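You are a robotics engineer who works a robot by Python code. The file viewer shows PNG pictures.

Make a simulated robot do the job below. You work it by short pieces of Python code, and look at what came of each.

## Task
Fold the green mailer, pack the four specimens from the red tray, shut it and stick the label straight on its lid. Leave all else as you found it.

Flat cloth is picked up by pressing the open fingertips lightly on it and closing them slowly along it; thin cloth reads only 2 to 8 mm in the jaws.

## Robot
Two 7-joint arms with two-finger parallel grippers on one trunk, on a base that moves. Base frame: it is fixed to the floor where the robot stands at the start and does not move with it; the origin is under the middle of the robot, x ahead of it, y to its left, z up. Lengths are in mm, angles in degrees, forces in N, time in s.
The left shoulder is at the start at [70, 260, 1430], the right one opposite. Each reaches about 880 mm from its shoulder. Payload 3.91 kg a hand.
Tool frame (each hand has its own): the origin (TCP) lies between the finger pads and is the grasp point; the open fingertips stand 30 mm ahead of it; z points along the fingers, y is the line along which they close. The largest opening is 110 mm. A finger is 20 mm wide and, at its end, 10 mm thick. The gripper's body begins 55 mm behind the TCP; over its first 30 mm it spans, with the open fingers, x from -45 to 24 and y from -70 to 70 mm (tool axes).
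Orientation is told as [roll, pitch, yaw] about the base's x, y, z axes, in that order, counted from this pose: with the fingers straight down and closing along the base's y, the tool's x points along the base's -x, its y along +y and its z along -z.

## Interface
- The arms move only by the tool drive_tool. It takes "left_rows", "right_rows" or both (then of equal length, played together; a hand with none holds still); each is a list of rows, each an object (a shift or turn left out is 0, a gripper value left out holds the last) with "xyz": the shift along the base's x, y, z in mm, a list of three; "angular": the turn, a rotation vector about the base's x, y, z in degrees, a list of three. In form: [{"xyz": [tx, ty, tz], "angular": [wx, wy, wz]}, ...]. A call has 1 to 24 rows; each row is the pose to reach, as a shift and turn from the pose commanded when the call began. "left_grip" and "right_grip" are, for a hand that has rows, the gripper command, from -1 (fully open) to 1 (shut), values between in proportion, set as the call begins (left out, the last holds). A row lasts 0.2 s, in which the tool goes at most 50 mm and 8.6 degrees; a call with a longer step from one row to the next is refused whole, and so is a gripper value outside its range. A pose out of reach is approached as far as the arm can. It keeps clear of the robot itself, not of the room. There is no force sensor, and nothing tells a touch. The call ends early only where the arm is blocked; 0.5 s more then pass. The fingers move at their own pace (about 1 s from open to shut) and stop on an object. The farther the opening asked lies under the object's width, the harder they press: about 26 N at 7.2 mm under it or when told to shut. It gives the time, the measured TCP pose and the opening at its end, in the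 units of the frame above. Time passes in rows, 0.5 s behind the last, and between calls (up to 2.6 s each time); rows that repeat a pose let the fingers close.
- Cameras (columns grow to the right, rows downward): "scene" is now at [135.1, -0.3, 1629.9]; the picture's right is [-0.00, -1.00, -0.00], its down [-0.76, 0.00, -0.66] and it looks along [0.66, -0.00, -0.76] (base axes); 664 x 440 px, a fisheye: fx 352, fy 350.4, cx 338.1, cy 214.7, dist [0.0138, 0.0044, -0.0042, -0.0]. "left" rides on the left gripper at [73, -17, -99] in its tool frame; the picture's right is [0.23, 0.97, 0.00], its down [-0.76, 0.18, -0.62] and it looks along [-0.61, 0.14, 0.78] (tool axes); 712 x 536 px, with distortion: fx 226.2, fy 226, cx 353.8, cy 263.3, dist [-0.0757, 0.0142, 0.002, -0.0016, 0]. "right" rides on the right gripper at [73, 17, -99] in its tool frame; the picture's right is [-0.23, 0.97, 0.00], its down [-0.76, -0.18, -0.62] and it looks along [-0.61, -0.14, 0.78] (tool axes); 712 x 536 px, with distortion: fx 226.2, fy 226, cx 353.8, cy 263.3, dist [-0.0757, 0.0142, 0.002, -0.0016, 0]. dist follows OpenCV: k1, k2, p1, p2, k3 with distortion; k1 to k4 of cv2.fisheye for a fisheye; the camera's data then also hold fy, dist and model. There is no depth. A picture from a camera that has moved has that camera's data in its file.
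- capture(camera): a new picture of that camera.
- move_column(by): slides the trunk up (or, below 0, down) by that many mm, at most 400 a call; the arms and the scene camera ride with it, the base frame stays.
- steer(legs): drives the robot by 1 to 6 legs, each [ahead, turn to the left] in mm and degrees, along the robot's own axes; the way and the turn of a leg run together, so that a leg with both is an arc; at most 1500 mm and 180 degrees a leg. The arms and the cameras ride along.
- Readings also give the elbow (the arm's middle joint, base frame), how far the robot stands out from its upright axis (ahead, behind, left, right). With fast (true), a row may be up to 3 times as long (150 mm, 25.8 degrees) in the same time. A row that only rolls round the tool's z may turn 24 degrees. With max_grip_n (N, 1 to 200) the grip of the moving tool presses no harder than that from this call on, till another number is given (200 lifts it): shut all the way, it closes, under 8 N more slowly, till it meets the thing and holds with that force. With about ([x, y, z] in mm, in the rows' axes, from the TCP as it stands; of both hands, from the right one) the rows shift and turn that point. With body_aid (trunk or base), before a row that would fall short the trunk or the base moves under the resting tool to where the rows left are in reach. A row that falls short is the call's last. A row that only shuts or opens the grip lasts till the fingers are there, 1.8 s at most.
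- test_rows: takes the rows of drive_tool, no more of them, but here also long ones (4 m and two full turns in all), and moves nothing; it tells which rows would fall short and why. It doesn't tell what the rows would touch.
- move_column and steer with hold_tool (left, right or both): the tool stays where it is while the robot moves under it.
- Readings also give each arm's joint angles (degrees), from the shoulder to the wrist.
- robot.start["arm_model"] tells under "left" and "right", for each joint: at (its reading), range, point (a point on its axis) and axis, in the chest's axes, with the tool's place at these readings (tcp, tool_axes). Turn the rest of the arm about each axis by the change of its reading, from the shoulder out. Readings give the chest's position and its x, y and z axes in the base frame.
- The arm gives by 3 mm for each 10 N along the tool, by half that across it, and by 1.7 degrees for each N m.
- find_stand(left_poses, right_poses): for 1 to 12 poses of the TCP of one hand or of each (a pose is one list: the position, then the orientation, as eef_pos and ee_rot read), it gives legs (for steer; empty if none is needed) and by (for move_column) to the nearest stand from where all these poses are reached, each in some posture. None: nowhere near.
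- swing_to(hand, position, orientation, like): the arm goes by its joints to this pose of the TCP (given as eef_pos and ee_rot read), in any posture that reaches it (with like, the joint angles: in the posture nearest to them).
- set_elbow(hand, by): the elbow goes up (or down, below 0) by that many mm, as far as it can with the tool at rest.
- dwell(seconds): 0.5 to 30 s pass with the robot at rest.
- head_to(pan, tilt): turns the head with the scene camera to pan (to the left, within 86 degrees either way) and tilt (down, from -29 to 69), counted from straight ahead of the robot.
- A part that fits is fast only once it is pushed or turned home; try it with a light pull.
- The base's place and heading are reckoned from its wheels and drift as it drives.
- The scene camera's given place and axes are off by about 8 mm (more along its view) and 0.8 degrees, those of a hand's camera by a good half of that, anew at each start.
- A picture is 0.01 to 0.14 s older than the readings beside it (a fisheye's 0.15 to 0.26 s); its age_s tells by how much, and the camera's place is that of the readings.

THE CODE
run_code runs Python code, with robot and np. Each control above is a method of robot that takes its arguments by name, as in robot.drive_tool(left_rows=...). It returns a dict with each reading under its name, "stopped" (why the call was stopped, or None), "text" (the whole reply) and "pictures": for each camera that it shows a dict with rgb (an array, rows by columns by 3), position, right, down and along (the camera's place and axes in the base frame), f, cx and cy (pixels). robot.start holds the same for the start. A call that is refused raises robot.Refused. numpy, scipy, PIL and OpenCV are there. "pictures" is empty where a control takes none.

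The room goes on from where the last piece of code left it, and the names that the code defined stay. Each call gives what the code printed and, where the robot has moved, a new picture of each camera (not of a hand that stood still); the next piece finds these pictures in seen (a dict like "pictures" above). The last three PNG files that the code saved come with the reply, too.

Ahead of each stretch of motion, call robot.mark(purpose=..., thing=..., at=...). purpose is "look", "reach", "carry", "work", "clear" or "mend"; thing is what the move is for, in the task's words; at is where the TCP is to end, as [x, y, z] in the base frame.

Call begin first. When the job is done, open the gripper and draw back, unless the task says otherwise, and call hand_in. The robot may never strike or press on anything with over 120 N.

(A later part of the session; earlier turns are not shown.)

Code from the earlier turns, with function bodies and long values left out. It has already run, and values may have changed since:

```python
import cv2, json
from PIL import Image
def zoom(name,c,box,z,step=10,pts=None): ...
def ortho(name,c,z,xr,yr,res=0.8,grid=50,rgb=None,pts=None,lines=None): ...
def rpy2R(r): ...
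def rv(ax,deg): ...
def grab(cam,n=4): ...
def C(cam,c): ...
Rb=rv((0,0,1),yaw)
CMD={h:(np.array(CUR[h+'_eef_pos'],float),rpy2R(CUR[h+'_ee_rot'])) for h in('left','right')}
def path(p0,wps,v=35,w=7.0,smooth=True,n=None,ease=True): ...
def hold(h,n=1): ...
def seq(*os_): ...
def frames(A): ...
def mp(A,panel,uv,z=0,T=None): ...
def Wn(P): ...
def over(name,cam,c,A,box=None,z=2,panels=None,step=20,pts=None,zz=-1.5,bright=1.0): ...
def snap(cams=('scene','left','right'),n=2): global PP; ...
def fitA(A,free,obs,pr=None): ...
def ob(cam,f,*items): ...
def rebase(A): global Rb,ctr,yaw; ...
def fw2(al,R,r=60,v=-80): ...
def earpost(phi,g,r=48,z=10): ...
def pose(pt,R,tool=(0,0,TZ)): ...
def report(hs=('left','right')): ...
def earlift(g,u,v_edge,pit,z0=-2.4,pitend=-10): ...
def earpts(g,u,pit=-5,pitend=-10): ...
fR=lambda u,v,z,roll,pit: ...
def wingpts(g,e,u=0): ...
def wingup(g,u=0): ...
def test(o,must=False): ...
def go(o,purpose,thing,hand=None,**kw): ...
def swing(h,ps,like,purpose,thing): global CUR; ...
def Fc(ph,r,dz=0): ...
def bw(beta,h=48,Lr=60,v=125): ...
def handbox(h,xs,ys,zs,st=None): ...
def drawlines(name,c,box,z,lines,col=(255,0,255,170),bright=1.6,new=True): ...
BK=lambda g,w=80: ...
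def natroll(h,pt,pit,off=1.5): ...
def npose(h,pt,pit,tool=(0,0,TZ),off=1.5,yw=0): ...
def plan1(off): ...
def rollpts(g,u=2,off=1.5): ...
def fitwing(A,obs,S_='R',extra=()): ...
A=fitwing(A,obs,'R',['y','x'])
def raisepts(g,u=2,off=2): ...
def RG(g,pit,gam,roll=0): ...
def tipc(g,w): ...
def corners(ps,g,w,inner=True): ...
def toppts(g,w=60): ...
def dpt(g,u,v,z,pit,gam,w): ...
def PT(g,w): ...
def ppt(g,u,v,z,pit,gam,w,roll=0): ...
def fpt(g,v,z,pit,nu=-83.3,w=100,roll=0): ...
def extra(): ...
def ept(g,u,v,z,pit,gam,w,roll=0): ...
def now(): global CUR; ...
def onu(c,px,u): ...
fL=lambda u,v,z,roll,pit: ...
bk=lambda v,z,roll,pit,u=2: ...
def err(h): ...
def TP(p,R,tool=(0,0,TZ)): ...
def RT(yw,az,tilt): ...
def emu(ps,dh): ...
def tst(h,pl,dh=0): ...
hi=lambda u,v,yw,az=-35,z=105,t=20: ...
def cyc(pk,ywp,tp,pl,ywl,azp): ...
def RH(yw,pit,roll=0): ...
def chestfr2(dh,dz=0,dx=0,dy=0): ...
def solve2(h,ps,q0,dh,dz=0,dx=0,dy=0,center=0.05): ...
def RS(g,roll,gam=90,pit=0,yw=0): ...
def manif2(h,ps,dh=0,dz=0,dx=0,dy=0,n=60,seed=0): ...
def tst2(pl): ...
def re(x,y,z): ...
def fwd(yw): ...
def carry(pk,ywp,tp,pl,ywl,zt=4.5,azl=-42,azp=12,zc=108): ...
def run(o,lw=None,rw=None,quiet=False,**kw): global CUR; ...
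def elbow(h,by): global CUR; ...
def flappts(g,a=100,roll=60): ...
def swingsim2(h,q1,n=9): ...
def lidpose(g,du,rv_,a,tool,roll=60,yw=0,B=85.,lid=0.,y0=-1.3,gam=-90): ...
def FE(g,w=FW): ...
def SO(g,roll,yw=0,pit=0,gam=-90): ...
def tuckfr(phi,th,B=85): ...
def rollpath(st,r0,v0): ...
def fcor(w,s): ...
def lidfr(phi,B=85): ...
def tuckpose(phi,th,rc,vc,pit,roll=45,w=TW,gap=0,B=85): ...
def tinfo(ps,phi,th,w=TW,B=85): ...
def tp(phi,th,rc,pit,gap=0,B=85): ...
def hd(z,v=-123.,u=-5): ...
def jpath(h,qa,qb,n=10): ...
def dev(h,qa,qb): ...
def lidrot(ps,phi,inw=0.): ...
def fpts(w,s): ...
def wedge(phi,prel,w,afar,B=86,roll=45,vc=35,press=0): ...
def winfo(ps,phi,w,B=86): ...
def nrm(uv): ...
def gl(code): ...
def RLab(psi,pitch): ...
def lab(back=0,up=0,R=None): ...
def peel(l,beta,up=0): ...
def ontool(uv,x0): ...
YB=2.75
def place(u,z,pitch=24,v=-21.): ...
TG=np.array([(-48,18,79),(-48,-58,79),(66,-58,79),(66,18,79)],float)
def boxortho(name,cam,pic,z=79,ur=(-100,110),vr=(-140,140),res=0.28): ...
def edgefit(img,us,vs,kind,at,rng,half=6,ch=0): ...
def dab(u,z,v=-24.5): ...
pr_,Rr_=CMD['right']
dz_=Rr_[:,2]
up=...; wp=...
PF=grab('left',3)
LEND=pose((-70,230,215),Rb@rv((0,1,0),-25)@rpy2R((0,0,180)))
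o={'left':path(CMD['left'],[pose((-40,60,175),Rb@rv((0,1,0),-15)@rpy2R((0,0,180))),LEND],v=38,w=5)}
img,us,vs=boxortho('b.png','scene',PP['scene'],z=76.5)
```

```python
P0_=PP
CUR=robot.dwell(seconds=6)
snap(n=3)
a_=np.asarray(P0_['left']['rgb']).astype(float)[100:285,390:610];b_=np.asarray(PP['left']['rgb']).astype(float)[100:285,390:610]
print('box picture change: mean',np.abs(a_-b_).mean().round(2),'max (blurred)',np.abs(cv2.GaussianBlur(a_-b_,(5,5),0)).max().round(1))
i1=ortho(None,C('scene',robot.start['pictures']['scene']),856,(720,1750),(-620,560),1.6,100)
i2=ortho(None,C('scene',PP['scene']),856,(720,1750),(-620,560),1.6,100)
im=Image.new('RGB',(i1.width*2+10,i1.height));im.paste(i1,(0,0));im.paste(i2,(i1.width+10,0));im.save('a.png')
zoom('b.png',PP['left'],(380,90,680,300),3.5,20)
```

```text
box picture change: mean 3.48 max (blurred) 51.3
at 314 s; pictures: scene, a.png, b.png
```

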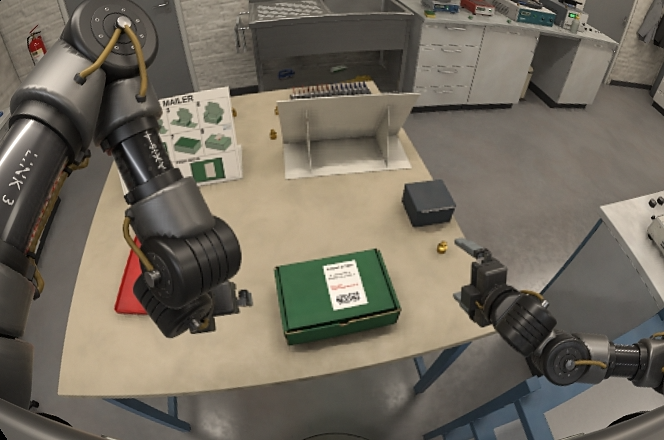

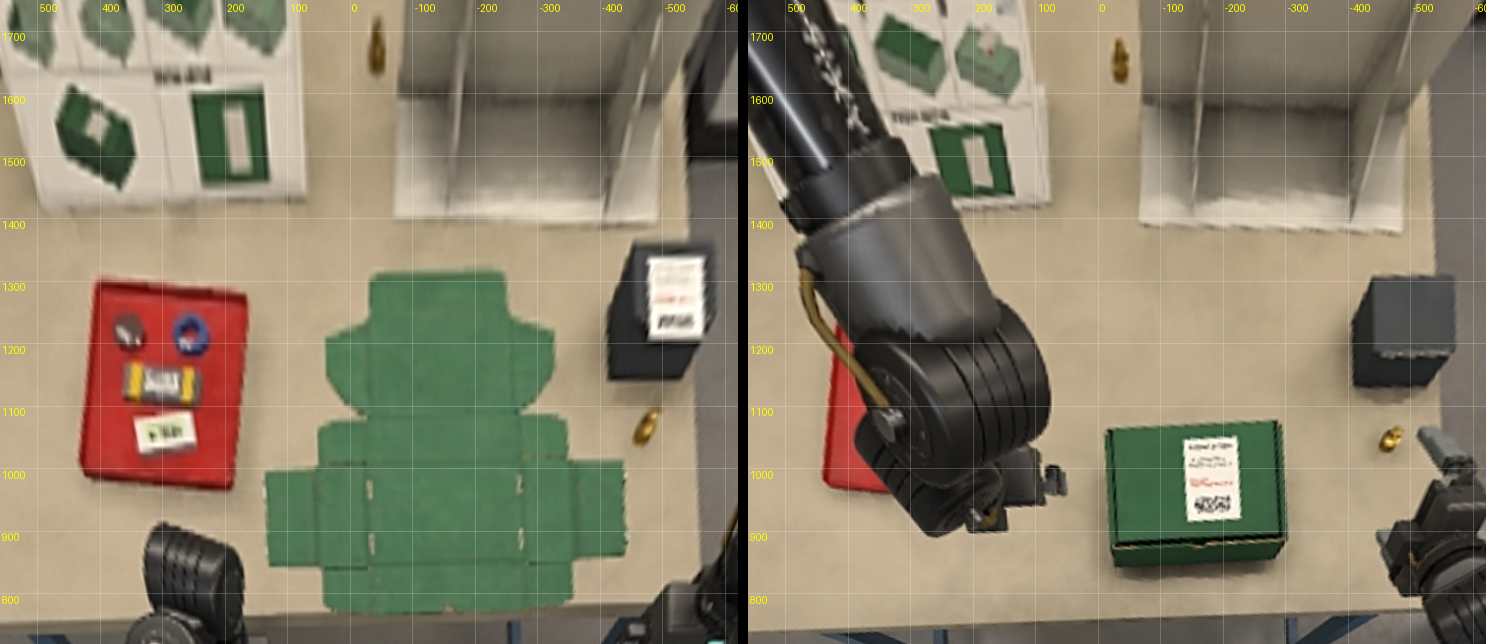

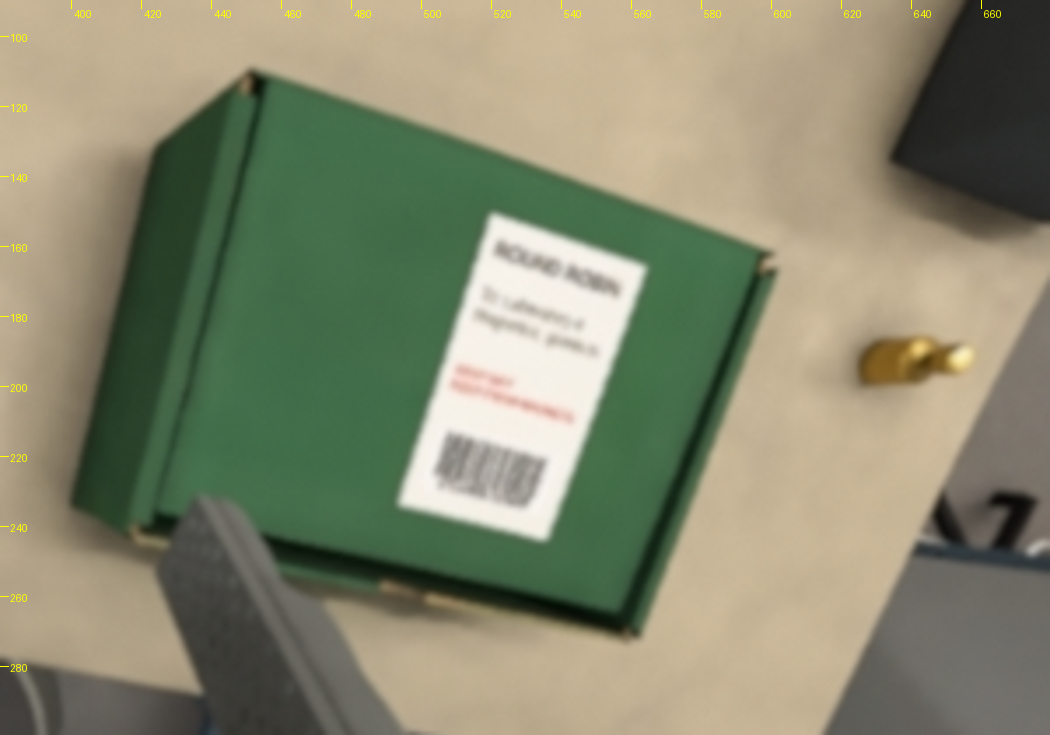

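```python
def sh(cam,box):
    g=[np.asarray(P[cam]['rgb']).astype(np.float32).mean(2)[box[1]:box[3],box[0]:box[2]] for P in(P0_,PP)]
    M=np.eye(2,3,dtype=np.float32);_,M=cv2.findTransformECC(g[0],g[1],M,cv2.MOTION_TRANSLATION,(3,100,1e-6),None,3);return M[:,2].round(2)
print('left cam: label near end',sh('left',(488,205,548,250)),'back corner',sh('left',(430,100,475,140)),'weight',sh('left',(615,175,660,210)),'tray',sh('left',(240,90,310,140)))
print('scene: label',sh('scene',(325,280,372,312)),'back edge',sh('scene',(360,240,390,262)),'weight',sh('scene',(430,235,452,258)))
```

```text
left cam: label near end [-0.1 -0.9] back corner [-0.6 -0.7] weight [ 0.8 -1.4] tray [-0.4  0.2]
scene: label [ 0.3 -0.2] back edge [0.3 0.2] weight [0.3 0.1]
at 314 s; pictures: none, as the robot has not moved
```

```python
P0_=PP
CUR=robot.dwell(seconds=15)
snap(n=3)
print('left cam: label near end',sh('left',(488,205,548,250)),'back corner',sh('left',(430,100,475,140)),'weight',sh('left',(615,175,660,210)),'tray',sh('left',(240,90,310,140)))
print('scene: label',sh('scene',(325,280,372,312)),'back edge',sh('scene',(360,240,390,262)),'weight',sh('scene',(430,235,452,258)))
im=Image.new('RGB',(1500,660))
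for i,P in enumerate((P0_,PP)): im.paste(Image.fromarray(np.asarray(P['left']['rgb']).astype(np.uint8)).crop((380,90,630,310)).resize((750,660),Image.BICUBIC),(750*i,0))
im.save('a.png');print(CUR['left_width'],CUR['right_width'])
```

```text
left cam: label near end [ 0. -0.] back corner [-0. -0.] weight [0. 0.] tray [-0.1  0. ]
scene: label [ 0. -0.] back edge [0. 0.] weight [ 0. -0.]
110.1 109.7
at 329 s; pictures: scene, a.png
```

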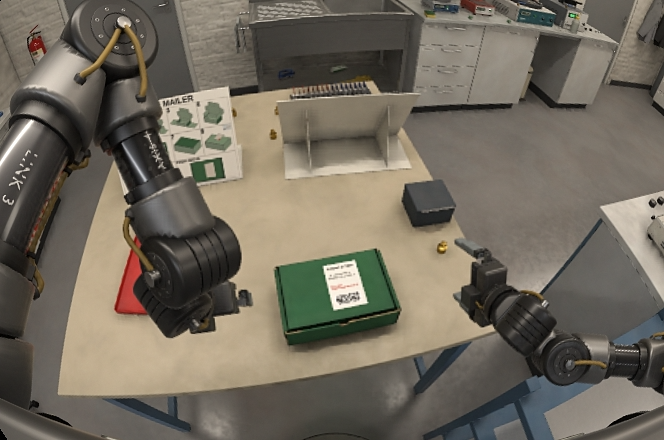

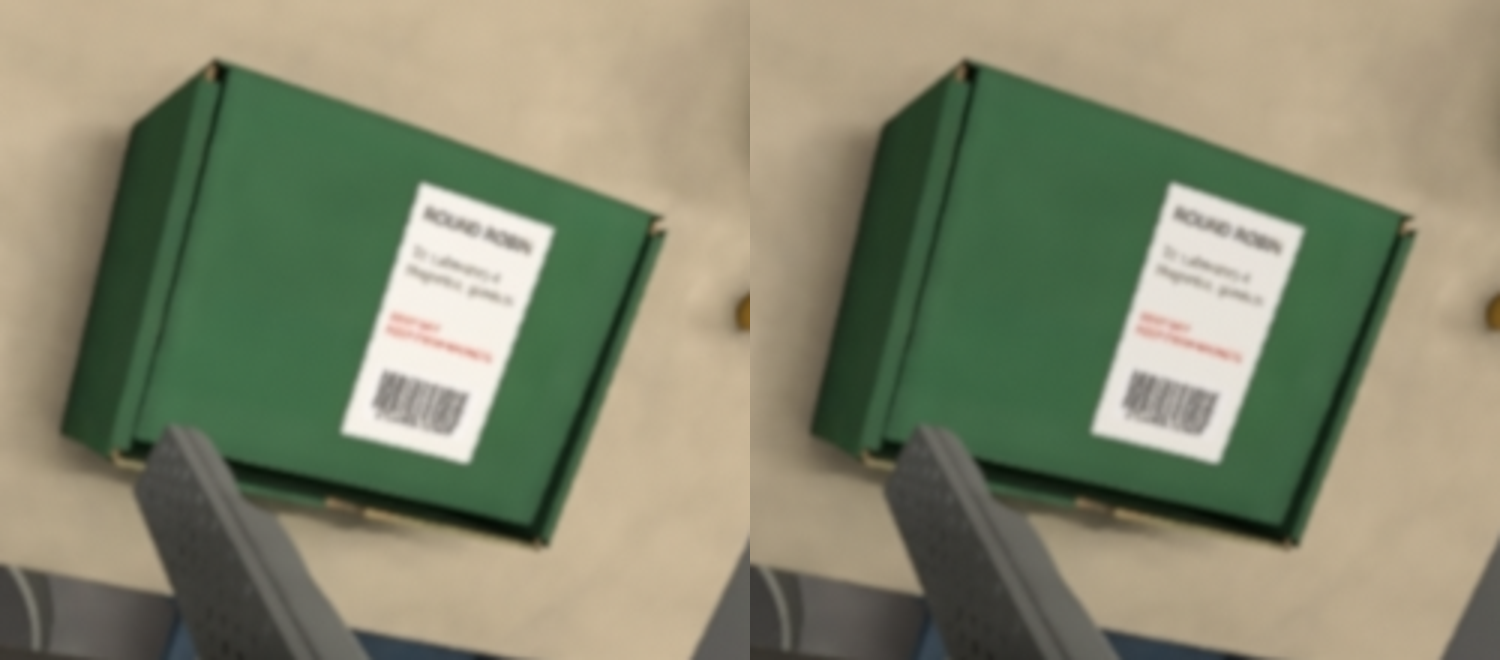

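Request:
hand_in()

```text
Handed in.
```

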